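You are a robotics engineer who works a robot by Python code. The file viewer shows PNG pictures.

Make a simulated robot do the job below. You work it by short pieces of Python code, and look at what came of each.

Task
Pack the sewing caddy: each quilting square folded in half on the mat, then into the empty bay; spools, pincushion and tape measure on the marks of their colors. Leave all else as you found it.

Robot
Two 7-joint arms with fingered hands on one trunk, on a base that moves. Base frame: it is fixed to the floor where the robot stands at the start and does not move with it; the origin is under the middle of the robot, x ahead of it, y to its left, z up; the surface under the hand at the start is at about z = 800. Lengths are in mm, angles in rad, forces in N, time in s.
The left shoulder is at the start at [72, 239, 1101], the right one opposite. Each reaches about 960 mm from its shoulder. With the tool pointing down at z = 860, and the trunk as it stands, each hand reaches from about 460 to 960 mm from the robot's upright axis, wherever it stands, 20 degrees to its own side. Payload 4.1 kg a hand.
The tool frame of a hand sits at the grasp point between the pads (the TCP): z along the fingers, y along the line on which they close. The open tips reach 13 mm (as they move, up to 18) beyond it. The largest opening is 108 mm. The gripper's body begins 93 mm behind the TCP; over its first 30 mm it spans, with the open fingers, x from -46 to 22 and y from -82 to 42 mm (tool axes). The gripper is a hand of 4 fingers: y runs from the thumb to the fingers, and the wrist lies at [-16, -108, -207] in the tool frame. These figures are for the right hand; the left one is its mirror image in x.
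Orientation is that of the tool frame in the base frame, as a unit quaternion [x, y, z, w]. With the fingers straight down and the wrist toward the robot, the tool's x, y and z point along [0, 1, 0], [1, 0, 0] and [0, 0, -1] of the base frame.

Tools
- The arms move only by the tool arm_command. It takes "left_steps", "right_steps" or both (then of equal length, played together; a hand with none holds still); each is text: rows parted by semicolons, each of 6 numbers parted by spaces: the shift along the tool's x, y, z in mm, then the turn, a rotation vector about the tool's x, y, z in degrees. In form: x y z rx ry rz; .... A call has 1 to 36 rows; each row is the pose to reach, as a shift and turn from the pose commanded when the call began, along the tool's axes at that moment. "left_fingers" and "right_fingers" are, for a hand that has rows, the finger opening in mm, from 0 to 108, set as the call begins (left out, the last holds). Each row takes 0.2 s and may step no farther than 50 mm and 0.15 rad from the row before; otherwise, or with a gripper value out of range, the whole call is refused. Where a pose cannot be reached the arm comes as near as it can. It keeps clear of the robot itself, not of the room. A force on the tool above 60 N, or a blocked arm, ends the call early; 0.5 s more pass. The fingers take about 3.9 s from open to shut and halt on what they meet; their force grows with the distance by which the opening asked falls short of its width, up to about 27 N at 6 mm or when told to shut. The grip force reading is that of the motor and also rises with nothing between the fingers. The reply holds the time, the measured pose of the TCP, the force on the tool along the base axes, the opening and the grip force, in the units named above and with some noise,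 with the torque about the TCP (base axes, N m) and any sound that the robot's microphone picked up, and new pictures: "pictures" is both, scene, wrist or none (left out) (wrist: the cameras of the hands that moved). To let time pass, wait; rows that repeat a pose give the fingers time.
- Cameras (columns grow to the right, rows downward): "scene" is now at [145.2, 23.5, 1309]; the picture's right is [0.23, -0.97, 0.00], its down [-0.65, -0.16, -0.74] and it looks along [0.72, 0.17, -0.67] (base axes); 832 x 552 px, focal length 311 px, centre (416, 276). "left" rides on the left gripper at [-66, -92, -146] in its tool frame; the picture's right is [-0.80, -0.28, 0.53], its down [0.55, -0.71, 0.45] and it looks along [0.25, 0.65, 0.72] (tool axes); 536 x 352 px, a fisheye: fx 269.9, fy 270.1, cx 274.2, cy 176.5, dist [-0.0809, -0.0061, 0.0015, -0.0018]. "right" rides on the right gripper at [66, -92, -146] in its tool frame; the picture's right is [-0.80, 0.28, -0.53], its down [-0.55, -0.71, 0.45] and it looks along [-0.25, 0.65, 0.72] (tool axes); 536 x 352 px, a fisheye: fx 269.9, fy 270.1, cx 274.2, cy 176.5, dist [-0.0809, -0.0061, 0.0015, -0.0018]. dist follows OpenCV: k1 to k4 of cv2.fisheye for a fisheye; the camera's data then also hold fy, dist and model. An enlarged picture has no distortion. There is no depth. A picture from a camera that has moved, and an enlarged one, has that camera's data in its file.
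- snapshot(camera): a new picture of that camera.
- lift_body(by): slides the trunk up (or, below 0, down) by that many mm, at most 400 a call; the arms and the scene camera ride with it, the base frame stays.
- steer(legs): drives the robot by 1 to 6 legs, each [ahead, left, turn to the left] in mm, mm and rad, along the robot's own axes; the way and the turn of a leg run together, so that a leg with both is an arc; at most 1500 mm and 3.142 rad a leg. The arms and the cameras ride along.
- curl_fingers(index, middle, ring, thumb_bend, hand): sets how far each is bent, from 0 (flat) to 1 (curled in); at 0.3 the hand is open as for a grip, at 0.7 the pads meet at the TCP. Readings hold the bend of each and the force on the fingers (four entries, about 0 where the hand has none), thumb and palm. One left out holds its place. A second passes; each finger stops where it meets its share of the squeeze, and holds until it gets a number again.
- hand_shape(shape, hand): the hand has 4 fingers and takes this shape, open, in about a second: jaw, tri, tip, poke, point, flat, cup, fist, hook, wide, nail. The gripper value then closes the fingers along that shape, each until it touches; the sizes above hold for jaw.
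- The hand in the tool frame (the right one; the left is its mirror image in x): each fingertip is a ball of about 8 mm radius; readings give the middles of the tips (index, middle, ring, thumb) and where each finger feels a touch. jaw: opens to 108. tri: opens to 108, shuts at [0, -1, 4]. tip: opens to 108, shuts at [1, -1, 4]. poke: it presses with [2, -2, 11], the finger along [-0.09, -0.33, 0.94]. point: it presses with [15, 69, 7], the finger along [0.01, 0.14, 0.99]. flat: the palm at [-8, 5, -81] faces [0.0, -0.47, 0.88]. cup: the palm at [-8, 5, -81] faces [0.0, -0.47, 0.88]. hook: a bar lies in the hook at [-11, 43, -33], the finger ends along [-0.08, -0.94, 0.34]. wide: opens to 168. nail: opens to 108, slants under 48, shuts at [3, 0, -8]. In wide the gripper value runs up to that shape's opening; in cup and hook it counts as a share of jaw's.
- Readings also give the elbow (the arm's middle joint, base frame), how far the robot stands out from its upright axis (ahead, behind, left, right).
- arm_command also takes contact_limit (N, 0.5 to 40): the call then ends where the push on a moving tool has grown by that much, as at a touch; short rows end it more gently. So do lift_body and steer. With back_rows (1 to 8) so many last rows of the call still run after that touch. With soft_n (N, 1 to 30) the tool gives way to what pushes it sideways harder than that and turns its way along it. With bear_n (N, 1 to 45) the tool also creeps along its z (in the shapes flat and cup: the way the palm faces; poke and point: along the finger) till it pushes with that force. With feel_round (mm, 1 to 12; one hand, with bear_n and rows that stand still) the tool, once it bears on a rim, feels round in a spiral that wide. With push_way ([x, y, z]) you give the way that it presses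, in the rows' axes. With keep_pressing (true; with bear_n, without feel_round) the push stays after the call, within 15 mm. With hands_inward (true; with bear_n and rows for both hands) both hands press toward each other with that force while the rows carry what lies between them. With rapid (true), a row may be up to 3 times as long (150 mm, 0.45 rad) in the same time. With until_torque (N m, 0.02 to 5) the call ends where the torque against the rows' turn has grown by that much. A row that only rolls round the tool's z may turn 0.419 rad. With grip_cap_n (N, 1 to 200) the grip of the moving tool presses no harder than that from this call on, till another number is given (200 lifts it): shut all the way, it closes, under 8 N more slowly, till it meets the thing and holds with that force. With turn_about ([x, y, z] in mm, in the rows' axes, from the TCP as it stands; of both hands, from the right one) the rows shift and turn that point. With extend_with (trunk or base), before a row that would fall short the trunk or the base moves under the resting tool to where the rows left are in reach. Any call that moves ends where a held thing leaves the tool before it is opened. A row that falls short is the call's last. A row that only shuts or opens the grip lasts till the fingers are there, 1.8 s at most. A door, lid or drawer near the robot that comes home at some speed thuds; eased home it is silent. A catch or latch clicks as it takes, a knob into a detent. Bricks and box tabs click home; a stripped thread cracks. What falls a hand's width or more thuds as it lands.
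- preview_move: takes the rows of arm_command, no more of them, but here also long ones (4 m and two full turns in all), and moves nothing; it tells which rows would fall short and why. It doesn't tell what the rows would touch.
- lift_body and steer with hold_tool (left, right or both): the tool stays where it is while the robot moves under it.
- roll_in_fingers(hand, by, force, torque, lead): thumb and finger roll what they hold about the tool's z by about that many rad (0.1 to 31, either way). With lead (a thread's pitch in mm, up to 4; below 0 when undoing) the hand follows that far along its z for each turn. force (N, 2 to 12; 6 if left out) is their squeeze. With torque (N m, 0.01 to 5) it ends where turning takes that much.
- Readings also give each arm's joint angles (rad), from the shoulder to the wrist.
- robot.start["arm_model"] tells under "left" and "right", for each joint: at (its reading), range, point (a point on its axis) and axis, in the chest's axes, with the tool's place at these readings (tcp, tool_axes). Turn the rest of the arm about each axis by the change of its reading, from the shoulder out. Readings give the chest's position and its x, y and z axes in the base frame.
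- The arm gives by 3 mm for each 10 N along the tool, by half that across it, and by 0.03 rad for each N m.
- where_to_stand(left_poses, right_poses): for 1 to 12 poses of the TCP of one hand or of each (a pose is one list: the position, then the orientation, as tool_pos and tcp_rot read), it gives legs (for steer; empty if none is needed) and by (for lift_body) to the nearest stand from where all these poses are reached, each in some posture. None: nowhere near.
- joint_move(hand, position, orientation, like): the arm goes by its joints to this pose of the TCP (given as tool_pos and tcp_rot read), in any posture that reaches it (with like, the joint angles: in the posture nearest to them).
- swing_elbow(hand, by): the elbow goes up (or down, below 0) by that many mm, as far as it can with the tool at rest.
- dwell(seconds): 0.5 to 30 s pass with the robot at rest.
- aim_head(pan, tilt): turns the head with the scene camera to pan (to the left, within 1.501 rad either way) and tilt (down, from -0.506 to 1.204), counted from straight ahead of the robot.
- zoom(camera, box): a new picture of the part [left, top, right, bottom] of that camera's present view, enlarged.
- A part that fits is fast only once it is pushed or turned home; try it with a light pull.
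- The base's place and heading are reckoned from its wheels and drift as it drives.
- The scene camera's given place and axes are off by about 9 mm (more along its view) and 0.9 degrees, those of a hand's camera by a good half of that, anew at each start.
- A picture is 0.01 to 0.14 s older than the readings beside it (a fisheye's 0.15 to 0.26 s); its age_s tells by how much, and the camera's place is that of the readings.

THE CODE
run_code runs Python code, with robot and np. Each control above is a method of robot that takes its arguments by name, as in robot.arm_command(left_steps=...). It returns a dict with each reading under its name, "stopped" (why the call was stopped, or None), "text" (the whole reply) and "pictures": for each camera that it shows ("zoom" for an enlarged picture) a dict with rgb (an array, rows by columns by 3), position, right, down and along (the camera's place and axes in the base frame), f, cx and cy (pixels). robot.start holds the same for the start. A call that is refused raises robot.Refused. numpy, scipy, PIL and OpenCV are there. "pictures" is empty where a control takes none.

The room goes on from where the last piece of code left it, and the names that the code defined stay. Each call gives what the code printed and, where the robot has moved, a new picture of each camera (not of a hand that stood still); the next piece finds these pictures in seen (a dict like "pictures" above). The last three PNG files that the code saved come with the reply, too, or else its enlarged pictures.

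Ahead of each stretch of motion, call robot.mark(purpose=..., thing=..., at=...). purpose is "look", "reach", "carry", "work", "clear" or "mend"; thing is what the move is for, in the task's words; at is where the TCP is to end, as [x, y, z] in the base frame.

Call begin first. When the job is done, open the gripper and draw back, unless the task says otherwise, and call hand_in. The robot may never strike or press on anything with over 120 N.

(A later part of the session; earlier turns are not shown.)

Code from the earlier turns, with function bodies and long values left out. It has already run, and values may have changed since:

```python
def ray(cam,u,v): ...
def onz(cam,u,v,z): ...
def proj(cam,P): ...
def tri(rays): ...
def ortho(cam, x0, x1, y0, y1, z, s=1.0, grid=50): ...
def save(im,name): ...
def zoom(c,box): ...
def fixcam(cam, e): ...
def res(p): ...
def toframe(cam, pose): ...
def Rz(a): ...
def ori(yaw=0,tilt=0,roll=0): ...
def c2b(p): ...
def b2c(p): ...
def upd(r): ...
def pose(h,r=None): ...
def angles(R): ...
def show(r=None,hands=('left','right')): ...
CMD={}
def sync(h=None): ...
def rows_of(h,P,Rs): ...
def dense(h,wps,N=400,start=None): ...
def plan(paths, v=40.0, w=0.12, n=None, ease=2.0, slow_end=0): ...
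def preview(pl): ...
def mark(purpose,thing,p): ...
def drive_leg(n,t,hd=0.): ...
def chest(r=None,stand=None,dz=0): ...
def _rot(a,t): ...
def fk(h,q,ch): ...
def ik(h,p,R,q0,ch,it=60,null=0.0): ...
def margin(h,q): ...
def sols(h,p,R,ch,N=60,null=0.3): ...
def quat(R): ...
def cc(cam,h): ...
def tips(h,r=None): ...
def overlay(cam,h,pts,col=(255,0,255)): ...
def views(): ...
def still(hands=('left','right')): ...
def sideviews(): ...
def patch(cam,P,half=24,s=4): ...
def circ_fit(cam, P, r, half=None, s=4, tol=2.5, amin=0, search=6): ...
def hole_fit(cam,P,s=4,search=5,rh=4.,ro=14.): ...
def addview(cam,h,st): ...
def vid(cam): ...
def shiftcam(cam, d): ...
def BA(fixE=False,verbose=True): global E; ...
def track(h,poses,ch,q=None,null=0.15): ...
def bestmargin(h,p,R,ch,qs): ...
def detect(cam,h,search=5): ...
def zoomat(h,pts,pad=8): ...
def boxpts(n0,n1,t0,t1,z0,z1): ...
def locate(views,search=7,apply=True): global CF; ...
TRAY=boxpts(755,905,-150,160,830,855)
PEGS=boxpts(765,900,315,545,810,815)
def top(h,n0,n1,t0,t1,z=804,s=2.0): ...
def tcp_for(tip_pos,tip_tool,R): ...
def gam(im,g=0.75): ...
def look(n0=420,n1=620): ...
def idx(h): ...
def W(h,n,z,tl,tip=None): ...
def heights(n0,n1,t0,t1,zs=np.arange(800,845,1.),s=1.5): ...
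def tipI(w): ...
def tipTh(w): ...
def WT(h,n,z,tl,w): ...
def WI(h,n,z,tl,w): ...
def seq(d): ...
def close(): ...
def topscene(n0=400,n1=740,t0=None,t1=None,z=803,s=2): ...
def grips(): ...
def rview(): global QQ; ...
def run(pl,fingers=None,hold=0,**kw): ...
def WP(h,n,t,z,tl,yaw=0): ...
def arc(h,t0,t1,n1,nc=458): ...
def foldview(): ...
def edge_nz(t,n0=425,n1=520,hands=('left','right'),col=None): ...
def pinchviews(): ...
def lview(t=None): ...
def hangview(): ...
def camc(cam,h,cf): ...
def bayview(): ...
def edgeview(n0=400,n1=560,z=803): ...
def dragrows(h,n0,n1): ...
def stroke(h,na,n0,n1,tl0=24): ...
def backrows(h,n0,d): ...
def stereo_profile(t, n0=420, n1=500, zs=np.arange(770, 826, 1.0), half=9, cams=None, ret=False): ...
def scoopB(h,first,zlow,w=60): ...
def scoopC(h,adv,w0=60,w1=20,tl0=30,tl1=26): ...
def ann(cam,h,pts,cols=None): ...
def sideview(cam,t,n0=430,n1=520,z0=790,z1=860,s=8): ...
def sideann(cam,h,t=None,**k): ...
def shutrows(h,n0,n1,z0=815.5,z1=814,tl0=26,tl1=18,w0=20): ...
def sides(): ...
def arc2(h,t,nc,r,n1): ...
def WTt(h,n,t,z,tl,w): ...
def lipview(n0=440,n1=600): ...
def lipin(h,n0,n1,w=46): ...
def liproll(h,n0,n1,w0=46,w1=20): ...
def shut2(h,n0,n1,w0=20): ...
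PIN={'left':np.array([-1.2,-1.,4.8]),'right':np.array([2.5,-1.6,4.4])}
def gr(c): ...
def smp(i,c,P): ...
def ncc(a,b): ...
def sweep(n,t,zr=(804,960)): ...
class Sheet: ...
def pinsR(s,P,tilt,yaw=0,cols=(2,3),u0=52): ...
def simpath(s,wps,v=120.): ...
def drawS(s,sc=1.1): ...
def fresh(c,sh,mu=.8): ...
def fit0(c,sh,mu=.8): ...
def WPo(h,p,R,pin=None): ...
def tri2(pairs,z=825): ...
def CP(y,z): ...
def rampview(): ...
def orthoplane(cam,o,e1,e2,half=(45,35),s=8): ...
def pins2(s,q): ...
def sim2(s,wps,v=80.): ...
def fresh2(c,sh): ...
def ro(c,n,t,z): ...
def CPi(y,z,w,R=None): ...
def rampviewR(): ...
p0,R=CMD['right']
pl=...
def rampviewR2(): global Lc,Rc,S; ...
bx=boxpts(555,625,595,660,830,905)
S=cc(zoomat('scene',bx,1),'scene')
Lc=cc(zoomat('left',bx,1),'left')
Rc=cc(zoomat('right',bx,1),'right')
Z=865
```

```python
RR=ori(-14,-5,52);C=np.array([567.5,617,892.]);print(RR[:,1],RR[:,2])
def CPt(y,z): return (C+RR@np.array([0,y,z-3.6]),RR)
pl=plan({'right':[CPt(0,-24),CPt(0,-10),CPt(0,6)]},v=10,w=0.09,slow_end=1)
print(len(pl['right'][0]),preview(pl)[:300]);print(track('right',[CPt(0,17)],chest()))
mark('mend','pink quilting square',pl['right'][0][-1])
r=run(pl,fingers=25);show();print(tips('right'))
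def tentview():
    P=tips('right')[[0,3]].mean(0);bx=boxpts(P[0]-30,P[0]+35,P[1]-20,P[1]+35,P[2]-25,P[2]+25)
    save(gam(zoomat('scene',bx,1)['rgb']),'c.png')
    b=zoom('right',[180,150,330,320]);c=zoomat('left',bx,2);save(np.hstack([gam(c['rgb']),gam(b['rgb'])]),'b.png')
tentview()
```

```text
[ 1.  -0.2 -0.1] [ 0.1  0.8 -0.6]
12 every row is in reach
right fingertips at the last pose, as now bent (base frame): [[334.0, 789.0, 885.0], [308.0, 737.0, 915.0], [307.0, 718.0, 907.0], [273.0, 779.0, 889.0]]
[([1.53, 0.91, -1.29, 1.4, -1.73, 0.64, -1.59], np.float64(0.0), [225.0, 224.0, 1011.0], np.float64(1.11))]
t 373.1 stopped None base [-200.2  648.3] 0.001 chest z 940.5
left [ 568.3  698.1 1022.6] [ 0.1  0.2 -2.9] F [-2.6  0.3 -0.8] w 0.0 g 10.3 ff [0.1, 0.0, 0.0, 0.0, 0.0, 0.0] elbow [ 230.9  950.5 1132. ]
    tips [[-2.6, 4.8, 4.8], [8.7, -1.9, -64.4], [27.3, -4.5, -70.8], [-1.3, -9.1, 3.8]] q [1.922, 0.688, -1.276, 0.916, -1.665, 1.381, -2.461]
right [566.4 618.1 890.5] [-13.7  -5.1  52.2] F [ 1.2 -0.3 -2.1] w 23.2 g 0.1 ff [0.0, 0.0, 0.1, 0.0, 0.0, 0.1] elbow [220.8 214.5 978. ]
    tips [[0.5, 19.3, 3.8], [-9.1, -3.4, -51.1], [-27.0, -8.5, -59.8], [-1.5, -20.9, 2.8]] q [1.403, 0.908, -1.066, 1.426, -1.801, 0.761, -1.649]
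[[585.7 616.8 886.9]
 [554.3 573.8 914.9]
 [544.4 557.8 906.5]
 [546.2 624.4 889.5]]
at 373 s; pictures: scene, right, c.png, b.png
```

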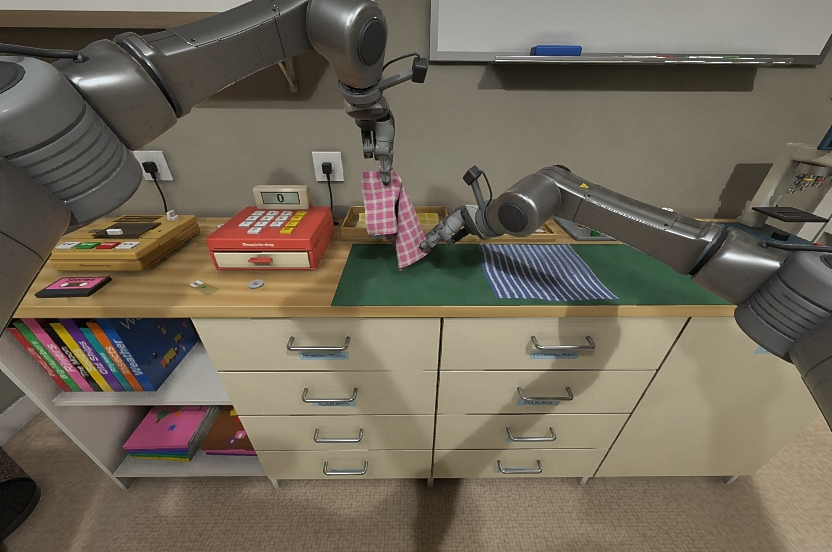

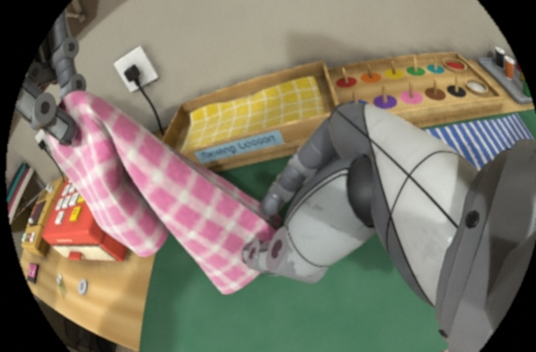

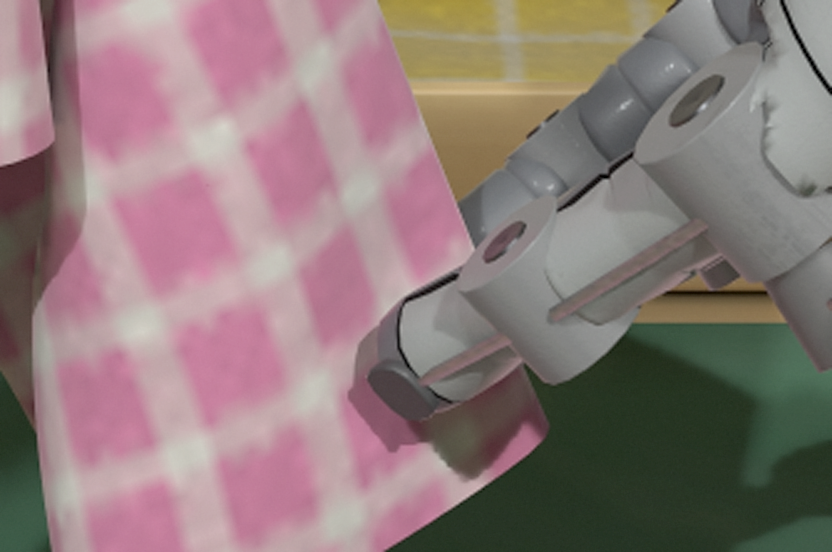

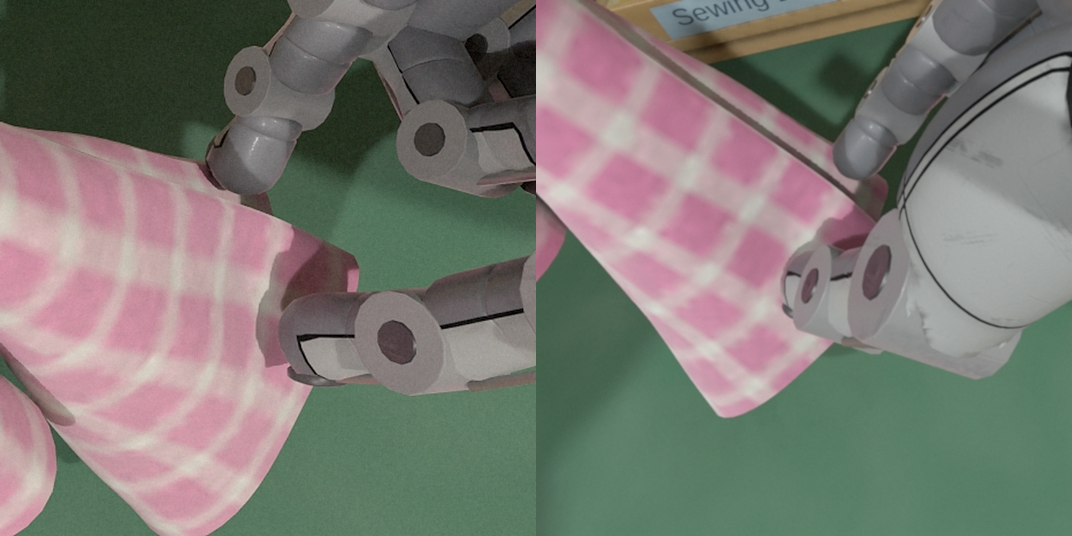

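```python
pl=seq({'right':[CPt(y,z) for y,z in[(-1,10),(-2,14),(-2.5,17.5),(-2.5,20),(-2.5,21.5),(-2.5,22),(-2.5,22),(-2.5,22)]]})
mark('mend','pink quilting square',pl['right'][0][-1])
r=run(pl,fingers=0,grip_cap_n=10);show();print(tips('right'));tentview()
```

```text
t 375.2 stopped None base [-200.2  648.3] 0.001 chest z 940.5
left [ 568.4  698.1 1022.5] [ 0.1  0.2 -2.9] F [-2.5  0.3 -0.8] w 0.0 g 10.0 ff [0.0, 0.0, 0.0, 0.0, 0.1, 0.1] elbow [ 230.9  950.5 1132. ]
    tips [[-2.6, 4.8, 4.8], [8.7, -1.9, -64.4], [27.3, -4.5, -70.8], [-1.3, -9.1, 3.8]] q [1.922, 0.688, -1.276, 0.916, -1.665, 1.381, -2.461]
right [566.7 630.8 881.5] [-13.7  -5.1  52.2] F [-0.1 -0.2 -2.1] w 0.0 g 9.4 ff [0.0, 0.0, 0.0, 0.0, 0.1, 0.0] elbow [225.4 223.4 975. ]
    tips [[2.7, 6.0, 5.2], [-9.0, -3.2, -58.3], [-27.4, -7.5, -67.0], [0.7, -8.1, 4.8]] q [1.405, 0.881, -1.077, 1.424, -1.836, 0.756, -1.614]
[[573.7 635.  879.9]
 [553.8 580.9 910.3]
 [544.6 564.4 901.5]
 [559.6 636.9 879.8]]
at 377 s; pictures: scene, right, c.png, b.png
```

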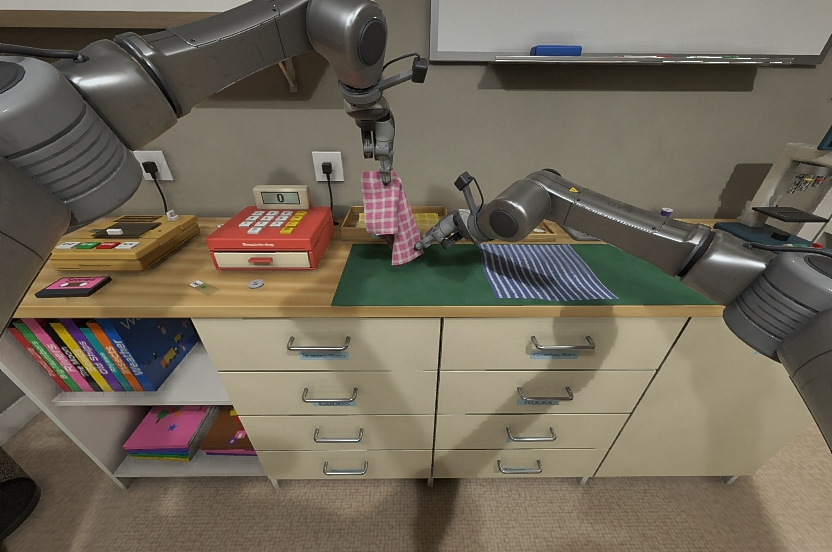

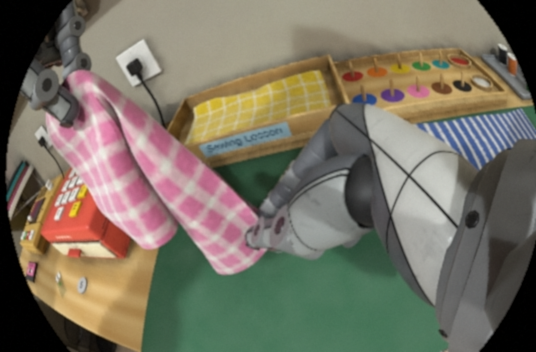

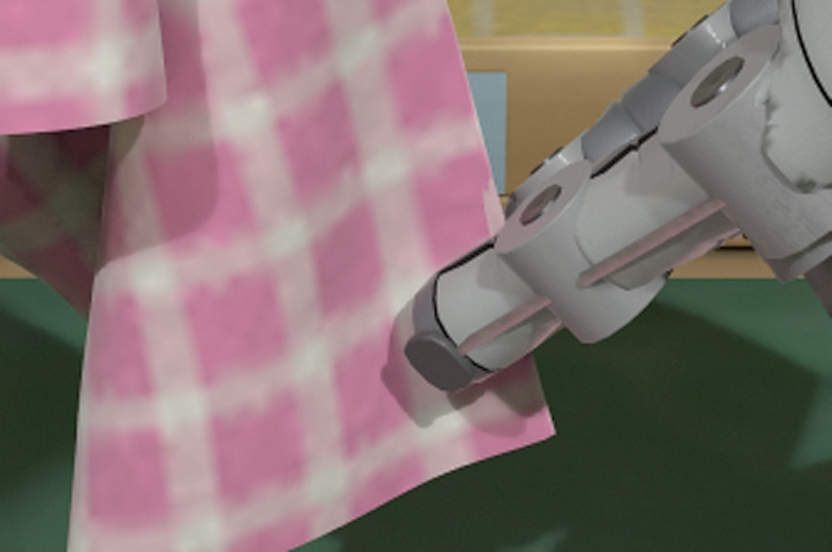

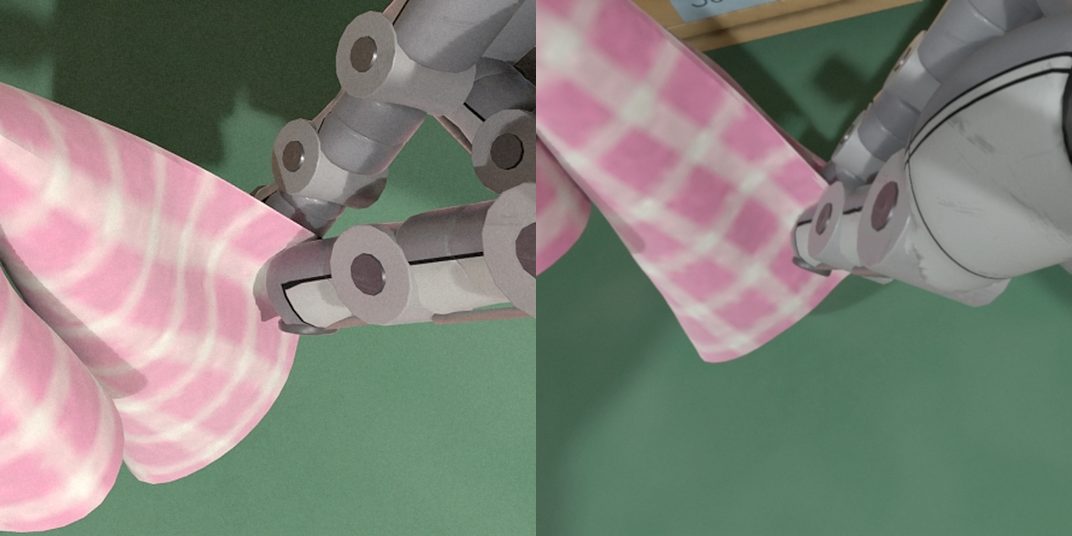

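```python
PIN['right']=np.array([1.7,-1.,5.]);PIN['left']=np.array([-1.9,-2.2,4.3])
Lw=[WPo('left',p,ori(0,tl,ro_)) for p,tl,ro_ in [((575,712,1005),1,-3),((585,733,982),2,-2),((592,745,967),3,0)]]
Rw=[WPo('right',p,ori(y,tl,ro_)) for p,y,tl,ro_ in [((574,602,897),-10,-3,38),((584,580,935),-4,0,18),((592,578,973),0,3,0)]]
pl=plan({'left':Lw,'right':Rw},v=16,w=0.085,ease=1.5)
d=[int(np.linalg.norm((a+Ra@PIN['left'])-(b+Rb@PIN['right']))) for a,Ra,b,Rb in zip(*pl['left'],*pl['right'])];print(d,preview(pl)[:40])
mark('carry','pink quilting square',pl['right'][0][-1])
r=run(pl);show()
save(gam(zoomat('scene',boxpts(560,620,520,815,815,1000),1)['rgb']),'c.png')
```

```text
[150, 151, 153, 154, 155, 156, 158, 159, 160, 161, 163, 166, 167] every row is in reach
left fingertips at
t 382.8 stopped None base [-200.2  648.3] 0.001 chest z 940.5
left [593.3 748.1 971.1] [-0.2  3.1  0. ] F [-1.   0.4 -0.4] w 0.0 g 9.8 ff [0.0, 0.0, 0.0, 0.1, 0.0, 0.1] elbow [ 232.5  987.5 1106. ]
    tips [[-2.6, 4.8, 4.8], [8.7, -1.9, -64.4], [27.3, -4.5, -70.8], [-1.3, -9.1, 3.8]] q [1.836, 0.764, -1.309, 1.011, -1.735, 1.279, -2.473]
right [592.2 576.7 978.5] [-0.1  3.2 -0. ] F [ 0.1 -0.1 -2.3] w 0.0 g 10.0 ff [0.1, 0.0, 0.0, 0.0, 0.0, 0.0] elbow [ 239.5  330.7 1107. ]
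    tips [[1.3, 6.1, 4.7], [-9.5, -1.9, -63.7], [-27.2, -3.9, -70.9], [0.8, -7.1, 4.1]] q [1.845, 0.707, -1.267, 0.977, -1.778, 1.318, -2.443]
at 383 s; pictures: scene, right, left, c.png
```

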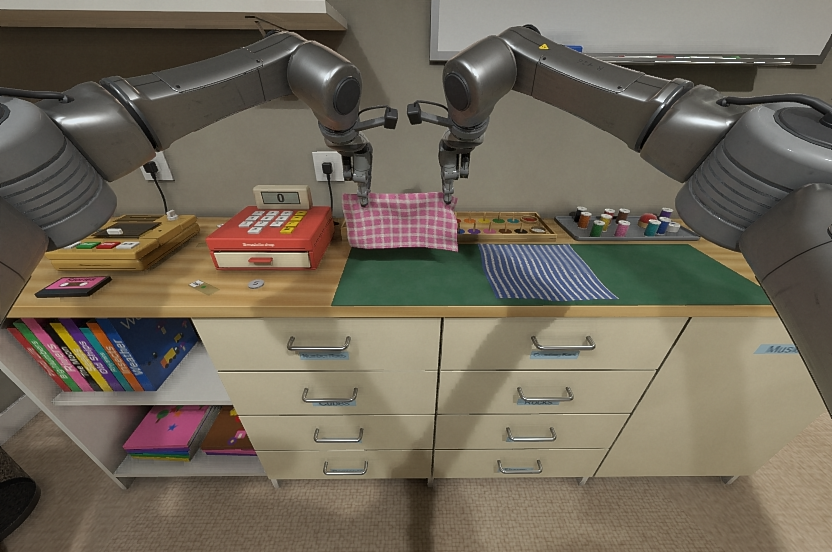

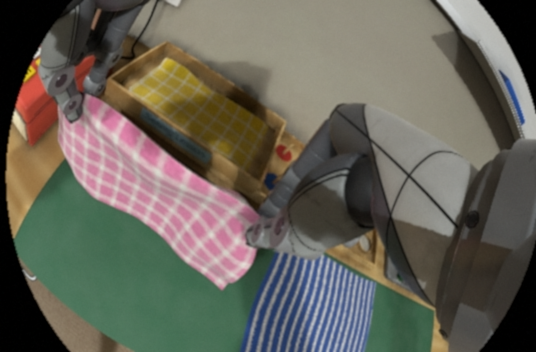

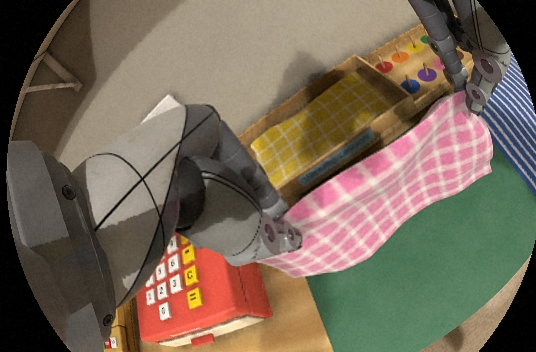

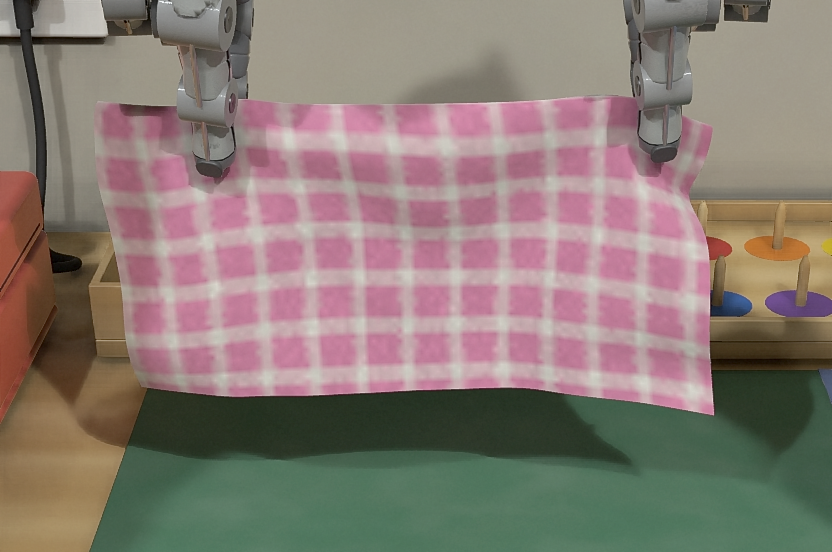

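```python
mark('carry','pink quilting square',[760,775,971])
r=upd(robot.steer(legs=[drive_leg(-33,675)]));sync()
D=locate([(zoomat('scene',PEGS),'scene'),(zoomat('scene',TRAY),'scene'),(zoomat('right',PEGS),'right')]);show()
def hangbay():
    S=cc(zoomat('scene',boxpts(735,790,530,860,815,1000),1),'scene');save(gam(S['rgb']),'c.png')
    ims=[]
    for h in('left','right'):
        cam=cc(robot.snapshot(camera=h)['pictures'][h],h);ims.append(gam(ortho(cam,720,940,520,870,850,2),.65))
    save(np.vstack(ims),'b.png')
hangbay()
```

```text
scene 10 [ 0.2 -1.1]
scene 8 [ 1.8 -1.3]
right 7 [ 0.  -1.7]
shift [-1.3 -2.4] 0.0049 rms 0.21
t 386.1 stopped None base [-29.7 678.6] -0.001 chest z 940.6
left [761.6 776.3 971.9] [-0.5  3.1  0. ] F [-0.6  1.2  0.7] w 0.0 g 10.0 ff [0.0, 0.0, 0.1, 0.0, 0.0, 0.0] elbow [ 401.8 1018.  1107. ]
    tips [[-2.6, 4.8, 4.8], [8.7, -1.9, -64.4], [27.3, -4.5, -70.8], [-1.3, -9.1, 3.8]] q [1.836, 0.764, -1.309, 1.011, -1.735, 1.279, -2.471]
right [759.7 605.  978.3] [-0.4  3.   0.1] F [-0.6 -0.3 -1.4] w 0.0 g 10.0 ff [0.0, 0.1, 0.0, 0.0, 0.0, 0.0] elbow [ 406.5  360.9 1106. ]
    tips [[1.3, 6.1, 4.7], [-9.5, -1.9, -63.7], [-27.2, -3.9, -70.9], [0.8, -7.1, 4.1]] q [1.845, 0.707, -1.267, 0.976, -1.775, 1.319, -2.445]
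at 389 s; pictures: scene, right, left, c.png, b.png
```

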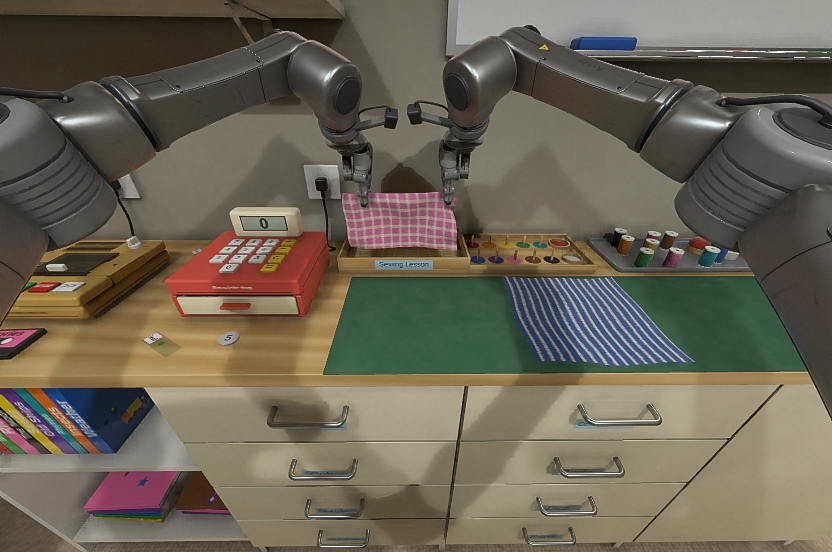

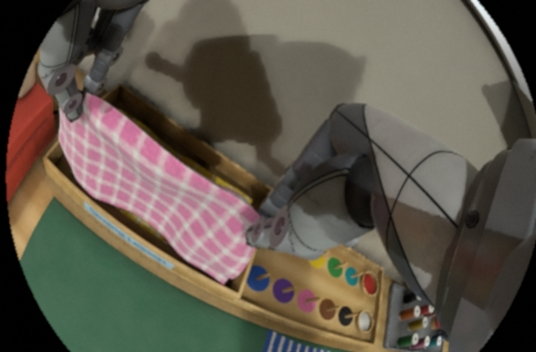

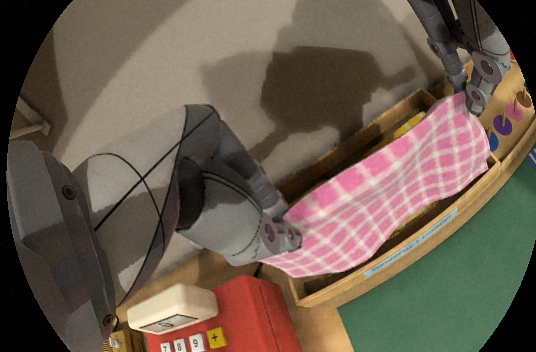

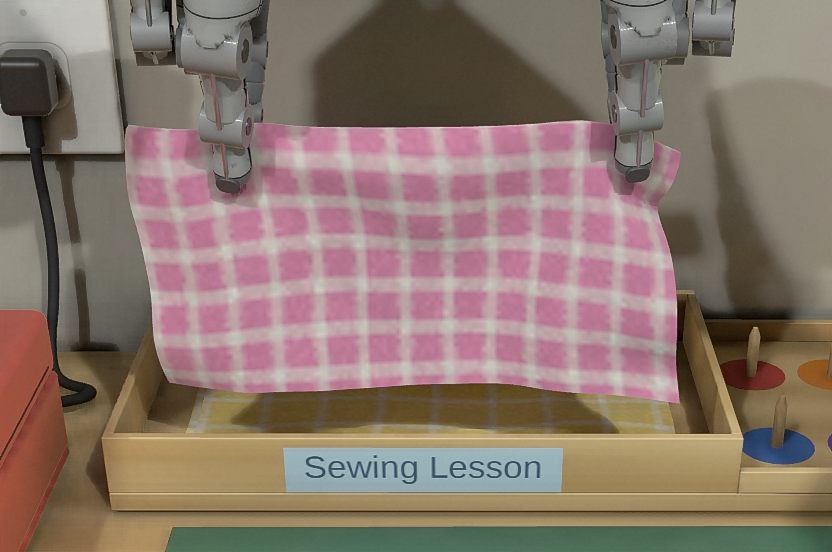

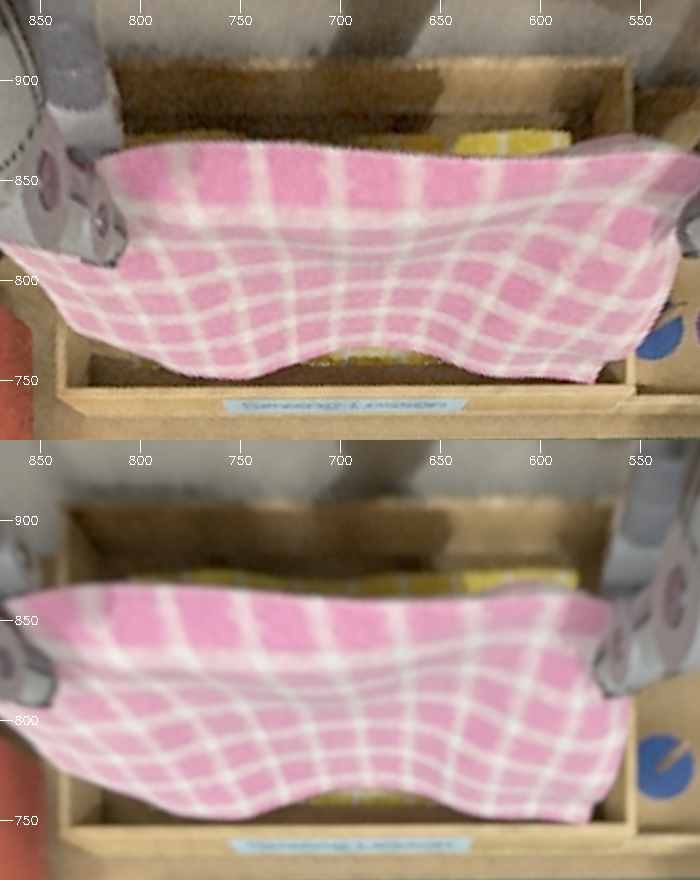

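```python
tp={'left':769.5,'right':601.5}
LAYL=[(767,952,3),(766,936,3),(761,924,3),(764,916,3.5),(776,906,4.5),(797,895,6),(827,876,9),(854,853,12),(870,833,14)]
def layw(h,dz,dn): return [WP(h,n+dn*i/8,tp[h],z+dz*(1-(i/8)**2),tl) for i,(n,z,tl) in enumerate(LAYL)]
pl=plan({'left':layw('left',0,0),'right':layw('right',6,5)},v=15,slow_end=1)
print(len(pl['left'][0]),preview(pl)[:40])
mark('carry','pink quilting square',pl['left'][0][-1])
r=run(pl);show();bayview()
```

```text
16 every row is in reach
left fingertips at
t 397.5 stopped None base [-29.8 678.6] -0.001 chest z 940.5
left [871.1 770.9 837.3] [-0.2 14.  -0.1] F [-1.5  1.1  0.2] w 0.0 g 10.2 ff [0.1, 0.1, 0.0, 0.0, 0.0, 0.0] elbow [ 435.2  974.6 1022. ]
    tips [[-2.6, 4.8, 4.8], [8.7, -1.9, -64.4], [27.3, -4.5, -70.8], [-1.3, -9.1, 3.8]] q [1.653, 0.586, -1.368, 0.771, -1.934, 0.883, -2.449]
right [875.3 600.1 838.1] [ 0.2 14.   0. ] F [-0.   0.2 -0.3] w 0.0 g 9.9 ff [0.1, 0.0, 0.0, 0.0, 0.0, 0.1] elbow [ 437.8  399.  1016. ]
    tips [[1.3, 6.1, 4.7], [-9.5, -1.9, -63.7], [-27.2, -3.9, -70.9], [0.8, -7.1, 4.1]] q [1.648, 0.538, -1.325, 0.716, -1.96, 0.894, -2.473]
at 397 s; pictures: scene, right, left, c.png, b.png, a.png
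```

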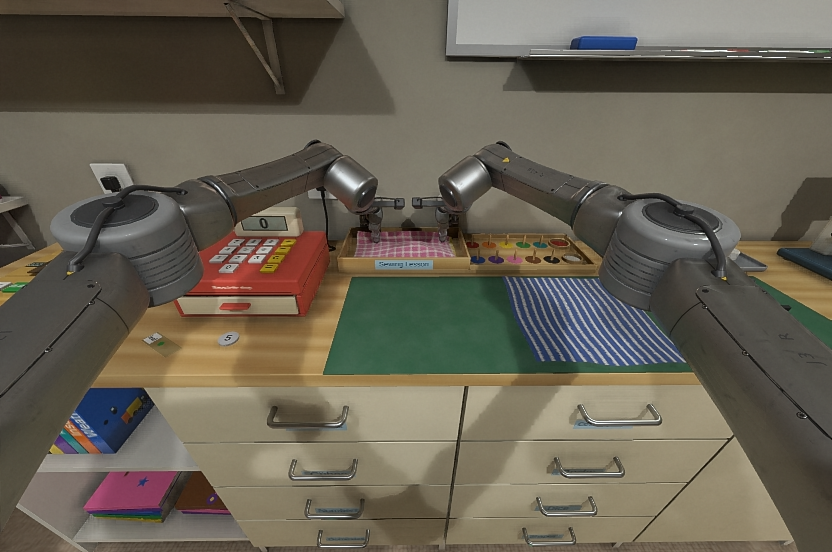

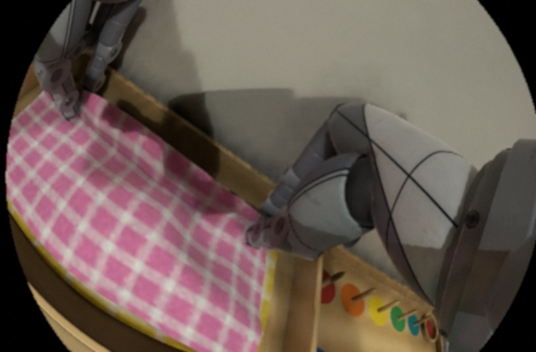

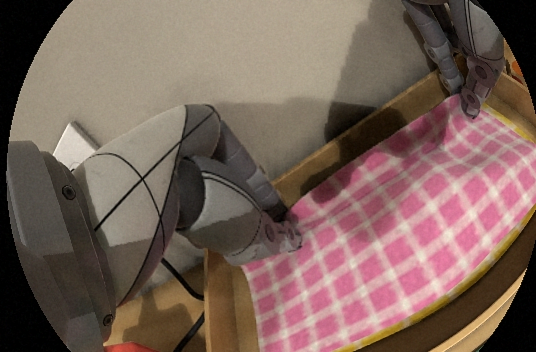

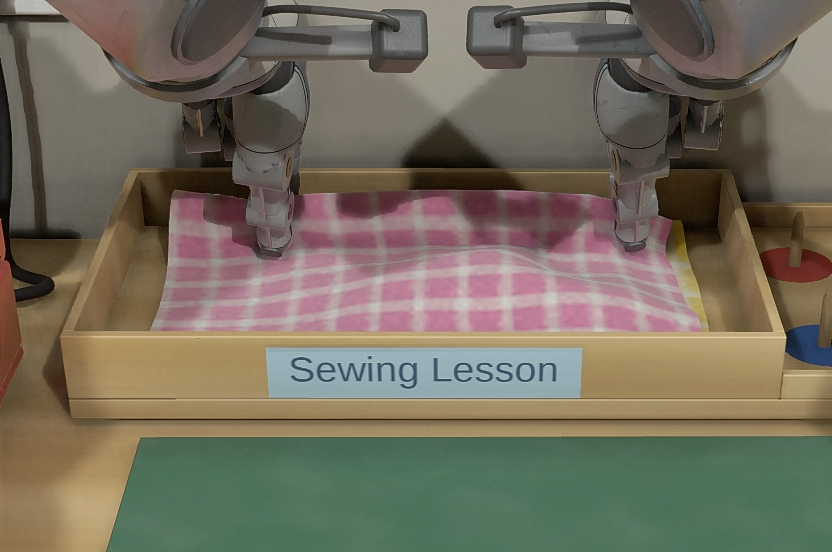

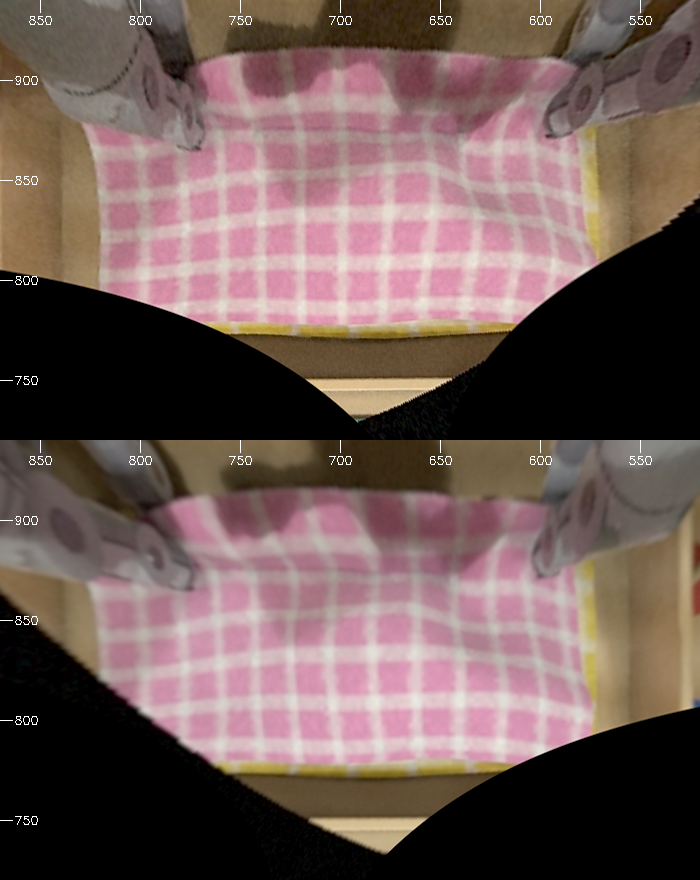

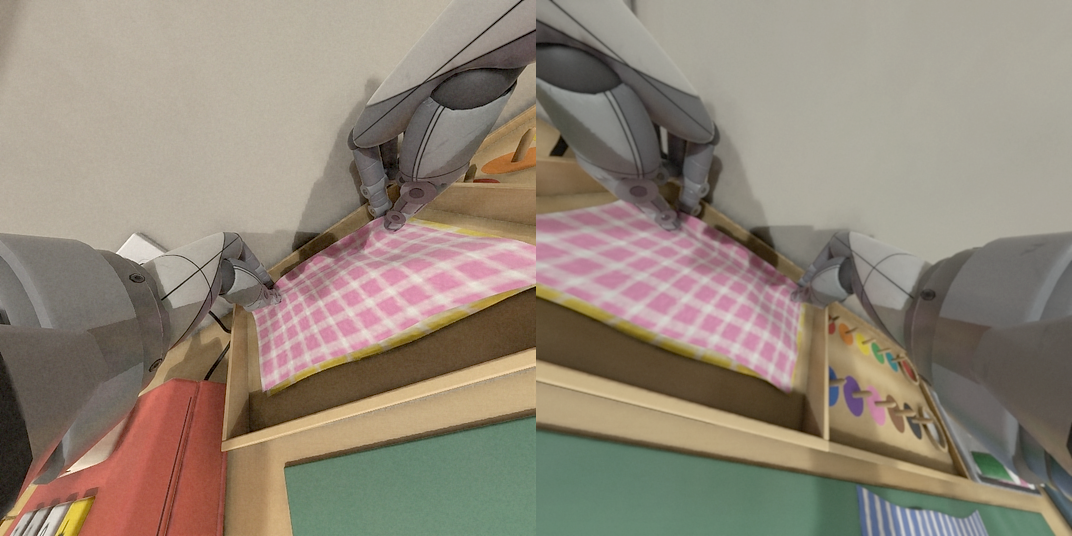

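```python
REL=[(0,833,14),(1,833,14),(3,834,14),(5,837,14),(6,843,14),(5,854,14),(1,869,13),(-7,886,12),(-18,899,12),(-26,905,12)]
pl=seq({'left':[WP('left',870+d*(1.3 if d>0 else 1),tp['left'],z,tl) for d,z,tl in REL],'right':[WP('right',875+d*(0.7 if d>0 else 1.2),tp['right'],z,tl) for d,z,tl in REL]})
mark('clear','pink quilting square',pl['left'][0][-1])
r=run(pl,fingers=22);show();bayview()
```

```text
t 401.2 stopped None base [-29.8 678.6] -0.001 chest z 940.5
left [845.8 770.4 909.9] [-0.  11.8 -0.2] F [-1.3 -0.1 -1.2] w 23.8 g 0.1 ff [0.1, 0.0, 0.1, 0.0, 0.0, 0.0] elbow [ 424.9  984.1 1062. ]
    tips [[-0.5, 18.5, 4.3], [9.1, -4.0, -50.9], [26.6, -8.1, -60.3], [1.0, -18.8, 3.6]] q [1.744, 0.642, -1.34, 0.822, -1.862, 1.019, -2.487]
right [844.  600.  909.7] [ 0.2 12.1  0.1] F [ 0.7  0.1 -1.5] w 22.4 g 0.0 ff [0.0, 0.0, 0.0, 0.0, 0.0, 0.0] elbow [ 426.7  381.9 1059. ]
    tips [[0.0, 18.7, 4.7], [-8.9, -4.0, -50.7], [-27.1, -7.6, -60.2], [-1.4, -20.2, 3.4]] q [1.738, 0.614, -1.306, 0.819, -1.902, 1.035, -2.475]
at 401 s; pictures: scene, right, left, c.png, b.png, a.png
```

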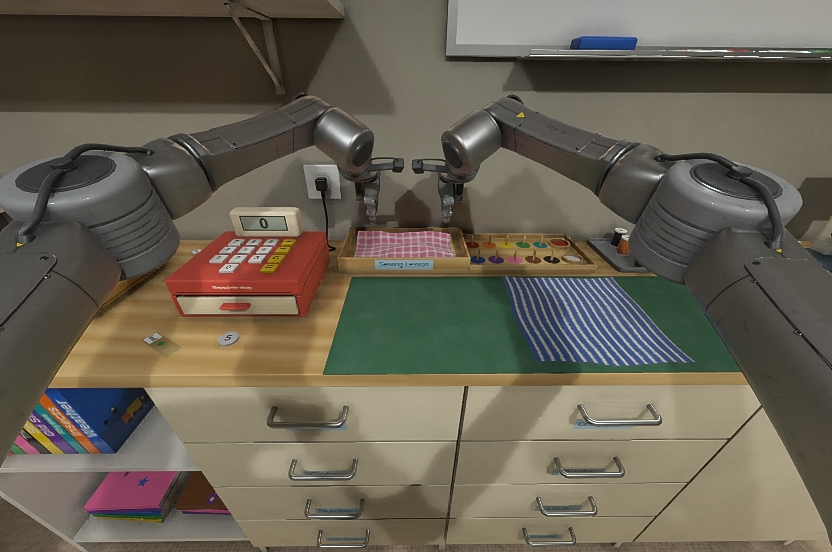

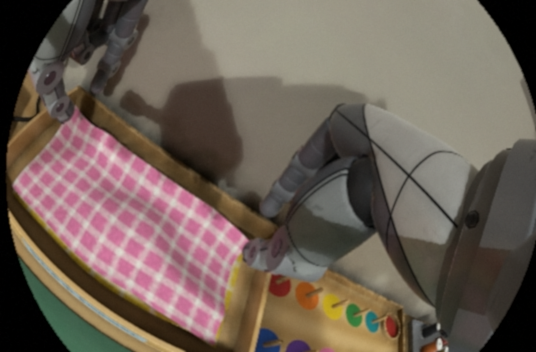

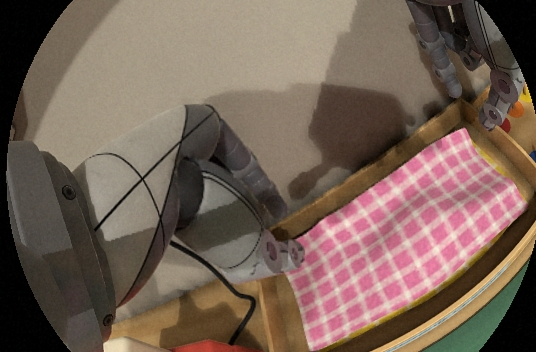

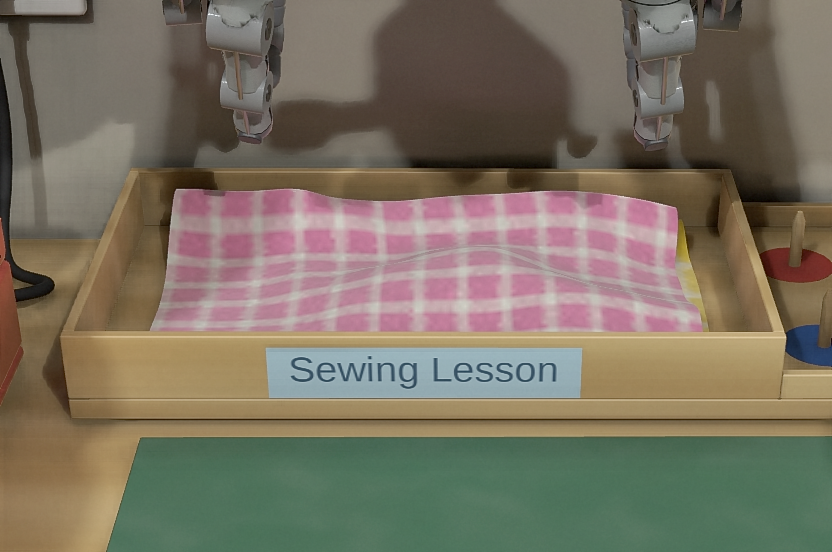

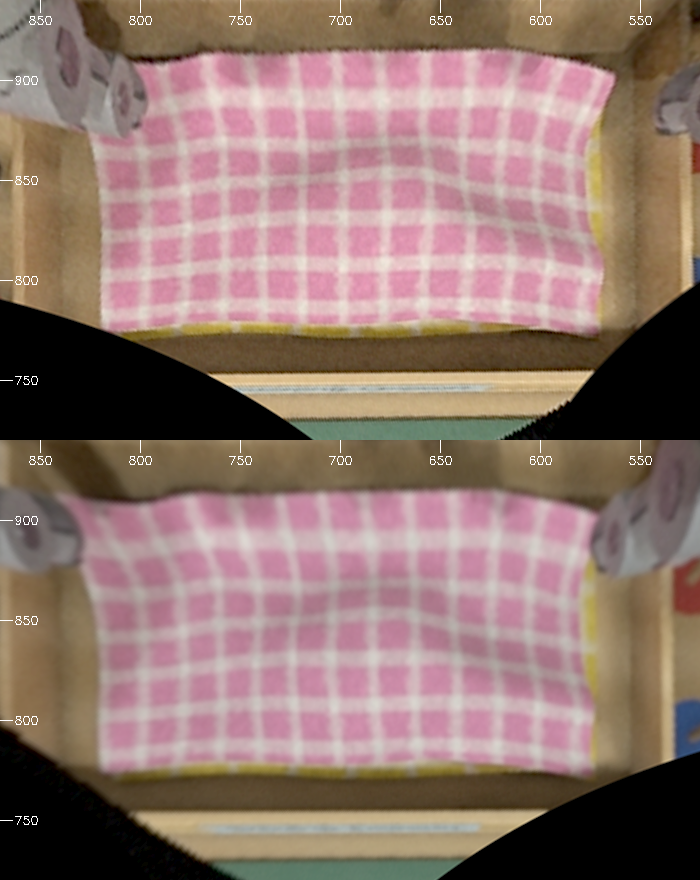

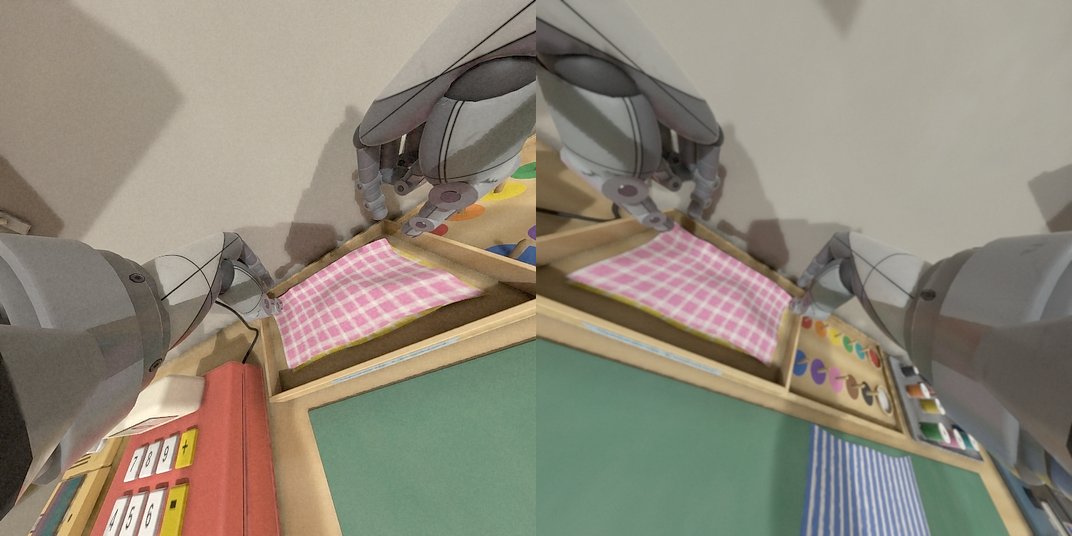

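```python
a=zoomat('left',boxpts(765,850,555,660,812,830),1);b=zoomat('right',boxpts(765,850,555,640,812,830),1);c=zoomat('right',boxpts(765,830,730,830,812,825),1);d=zoomat('left',boxpts(765,800,660,790,812,822),1)
save(np.vstack([np.hstack([gam(a['rgb']),gam(b['rgb'])]),np.hstack([gam(c['rgb']),gam(d['rgb'])])]),'a.png')
save(gam(zoomat('scene',boxpts(790,910,550,720,812,842),1)['rgb']),'b.png')
cams=[cc(zoomat(h,boxpts(765,915,560,830,812,842),2),h) for h in('left','right')]
for t in(600,650,700,760):
    o,_=stereo_profile(t,782,912,zs=np.arange(810,848,.5),cams=cams);print(t,[(int(x[1][0]),x[1][2]) for x in o[::2]])
```

```text
600 [(775, 829.5), (781, 832.0), (788, 833.5), (793, 837.5), (799, 840.5), (805, 842.0), (812, 842.0), (823, 832.5), (832, 829.0), (839, 829.0), (845, 831.0), (852, 831.5), (859, 832.0), (864, 834.0), (868, 838.5), (872, 842.5), (874, 847.5)]
650 [(777, 821.0), (782, 829.5), (788, 832.0), (794, 836.0), (801, 836.5), (807, 838.5), (812, 842.5), (818, 844.0), (824, 844.5), (830, 845.0), (840, 840.5), (849, 836.5), (857, 835.0), (862, 836.5), (868, 839.0), (872, 841.5), (878, 843.5)]
700 [(777, 822.0), (783, 825.5), (790, 828.0), (795, 832.0), (802, 833.0), (808, 836.5), (813, 839.5), (820, 839.0), (827, 839.5), (834, 839.0), (841, 837.5), (851, 833.5), (859, 831.0), (866, 832.0), (872, 833.5), (877, 836.0), (881, 839.5)]
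760 [(778, 816.0), (784, 822.0), (792, 821.0), (799, 823.0), (807, 820.5), (813, 823.0), (820, 824.5), (828, 822.5), (834, 824.5), (842, 824.5), (850, 823.5), (857, 823.5), (864, 824.0), (868, 829.0), (870, 835.0), (872, 842.5), (874, 847.5)]
at 401 s; pictures: a.png, b.png
```

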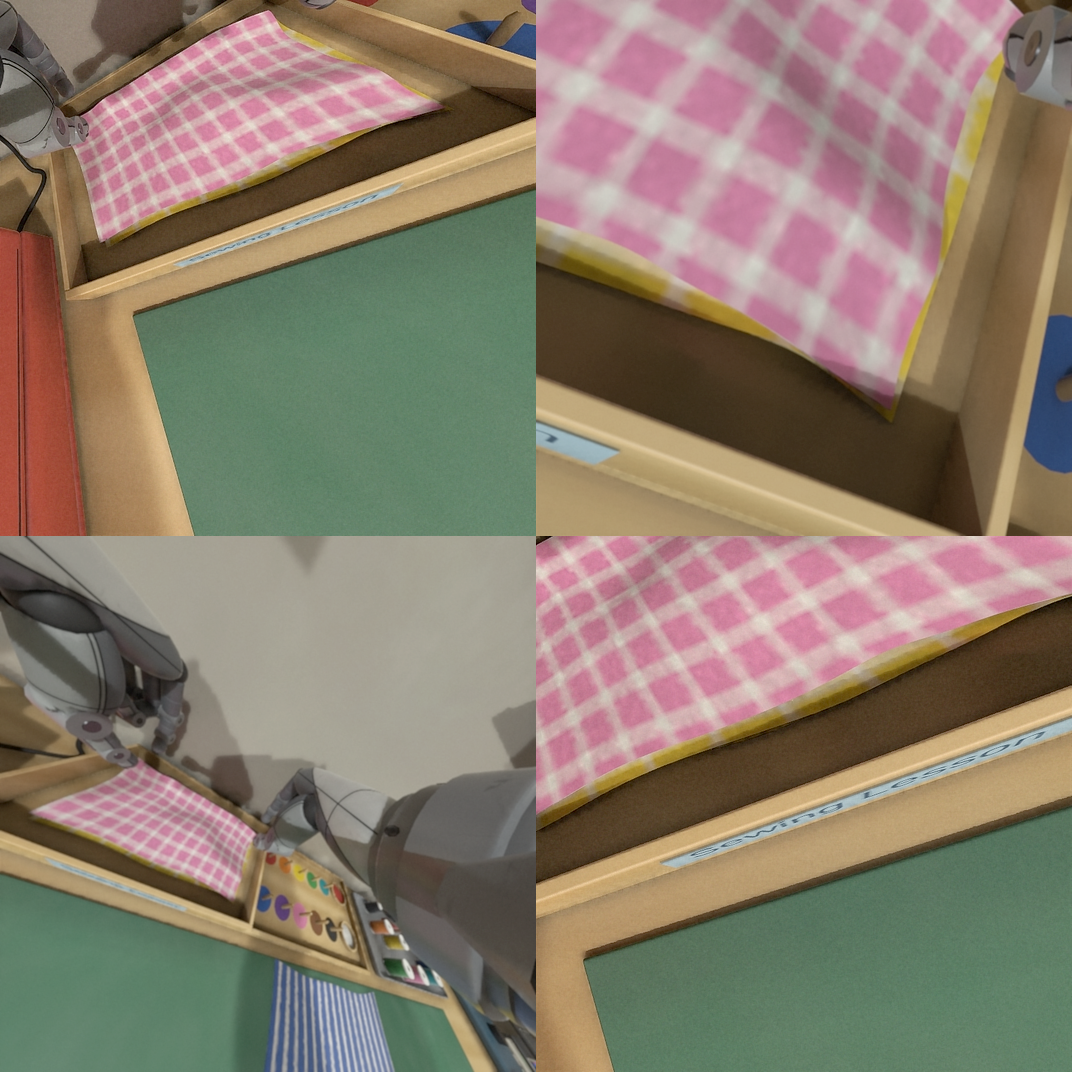

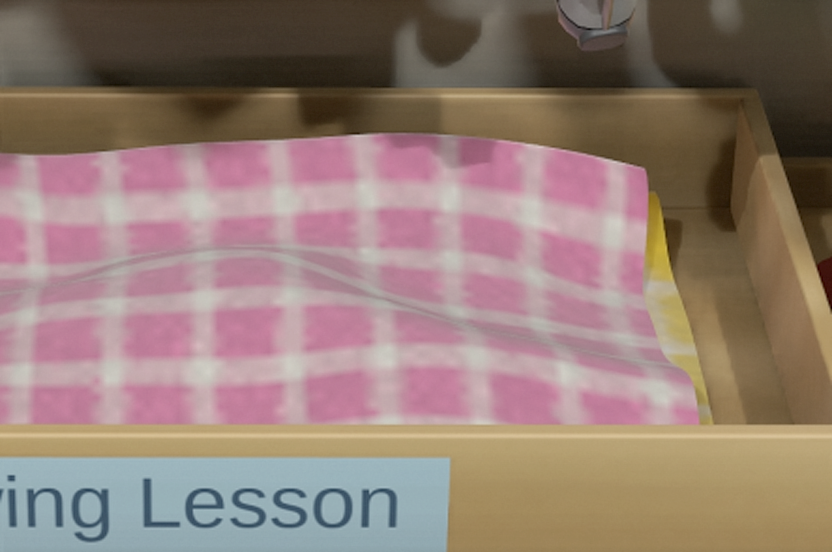

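```python
import inspect
show()
```

```text
t 401.2 stopped None base [-29.8 678.6] -0.001 chest z 940.5
left [845.8 770.4 909.9] [-0.  11.8 -0.2] F [-1.3 -0.1 -1.2] w 23.8 g 0.1 ff [0.1, 0.0, 0.1, 0.0, 0.0, 0.0] elbow [ 424.9  984.1 1062. ]
    tips [[-0.5, 18.5, 4.3], [9.1, -4.0, -50.9], [26.6, -8.1, -60.3], [1.0, -18.8, 3.6]] q [1.744, 0.642, -1.34, 0.822, -1.862, 1.019, -2.487]
right [844.  600.  909.7] [ 0.2 12.1  0.1] F [ 0.7  0.1 -1.5] w 22.4 g 0.0 ff [0.0, 0.0, 0.0, 0.0, 0.0, 0.0] elbow [ 426.7  381.9 1059. ]
    tips [[0.0, 18.7, 4.7], [-8.9, -4.0, -50.7], [-27.1, -7.6, -60.2], [-1.4, -20.2, 3.4]] q [1.738, 0.614, -1.306, 0.819, -1.902, 1.035, -2.475]
at 401 s; pictures: none, as the robot has not moved
```

```python
bayview()
```

```text
at 401 s; pictures: c.png, b.png, a.png
```

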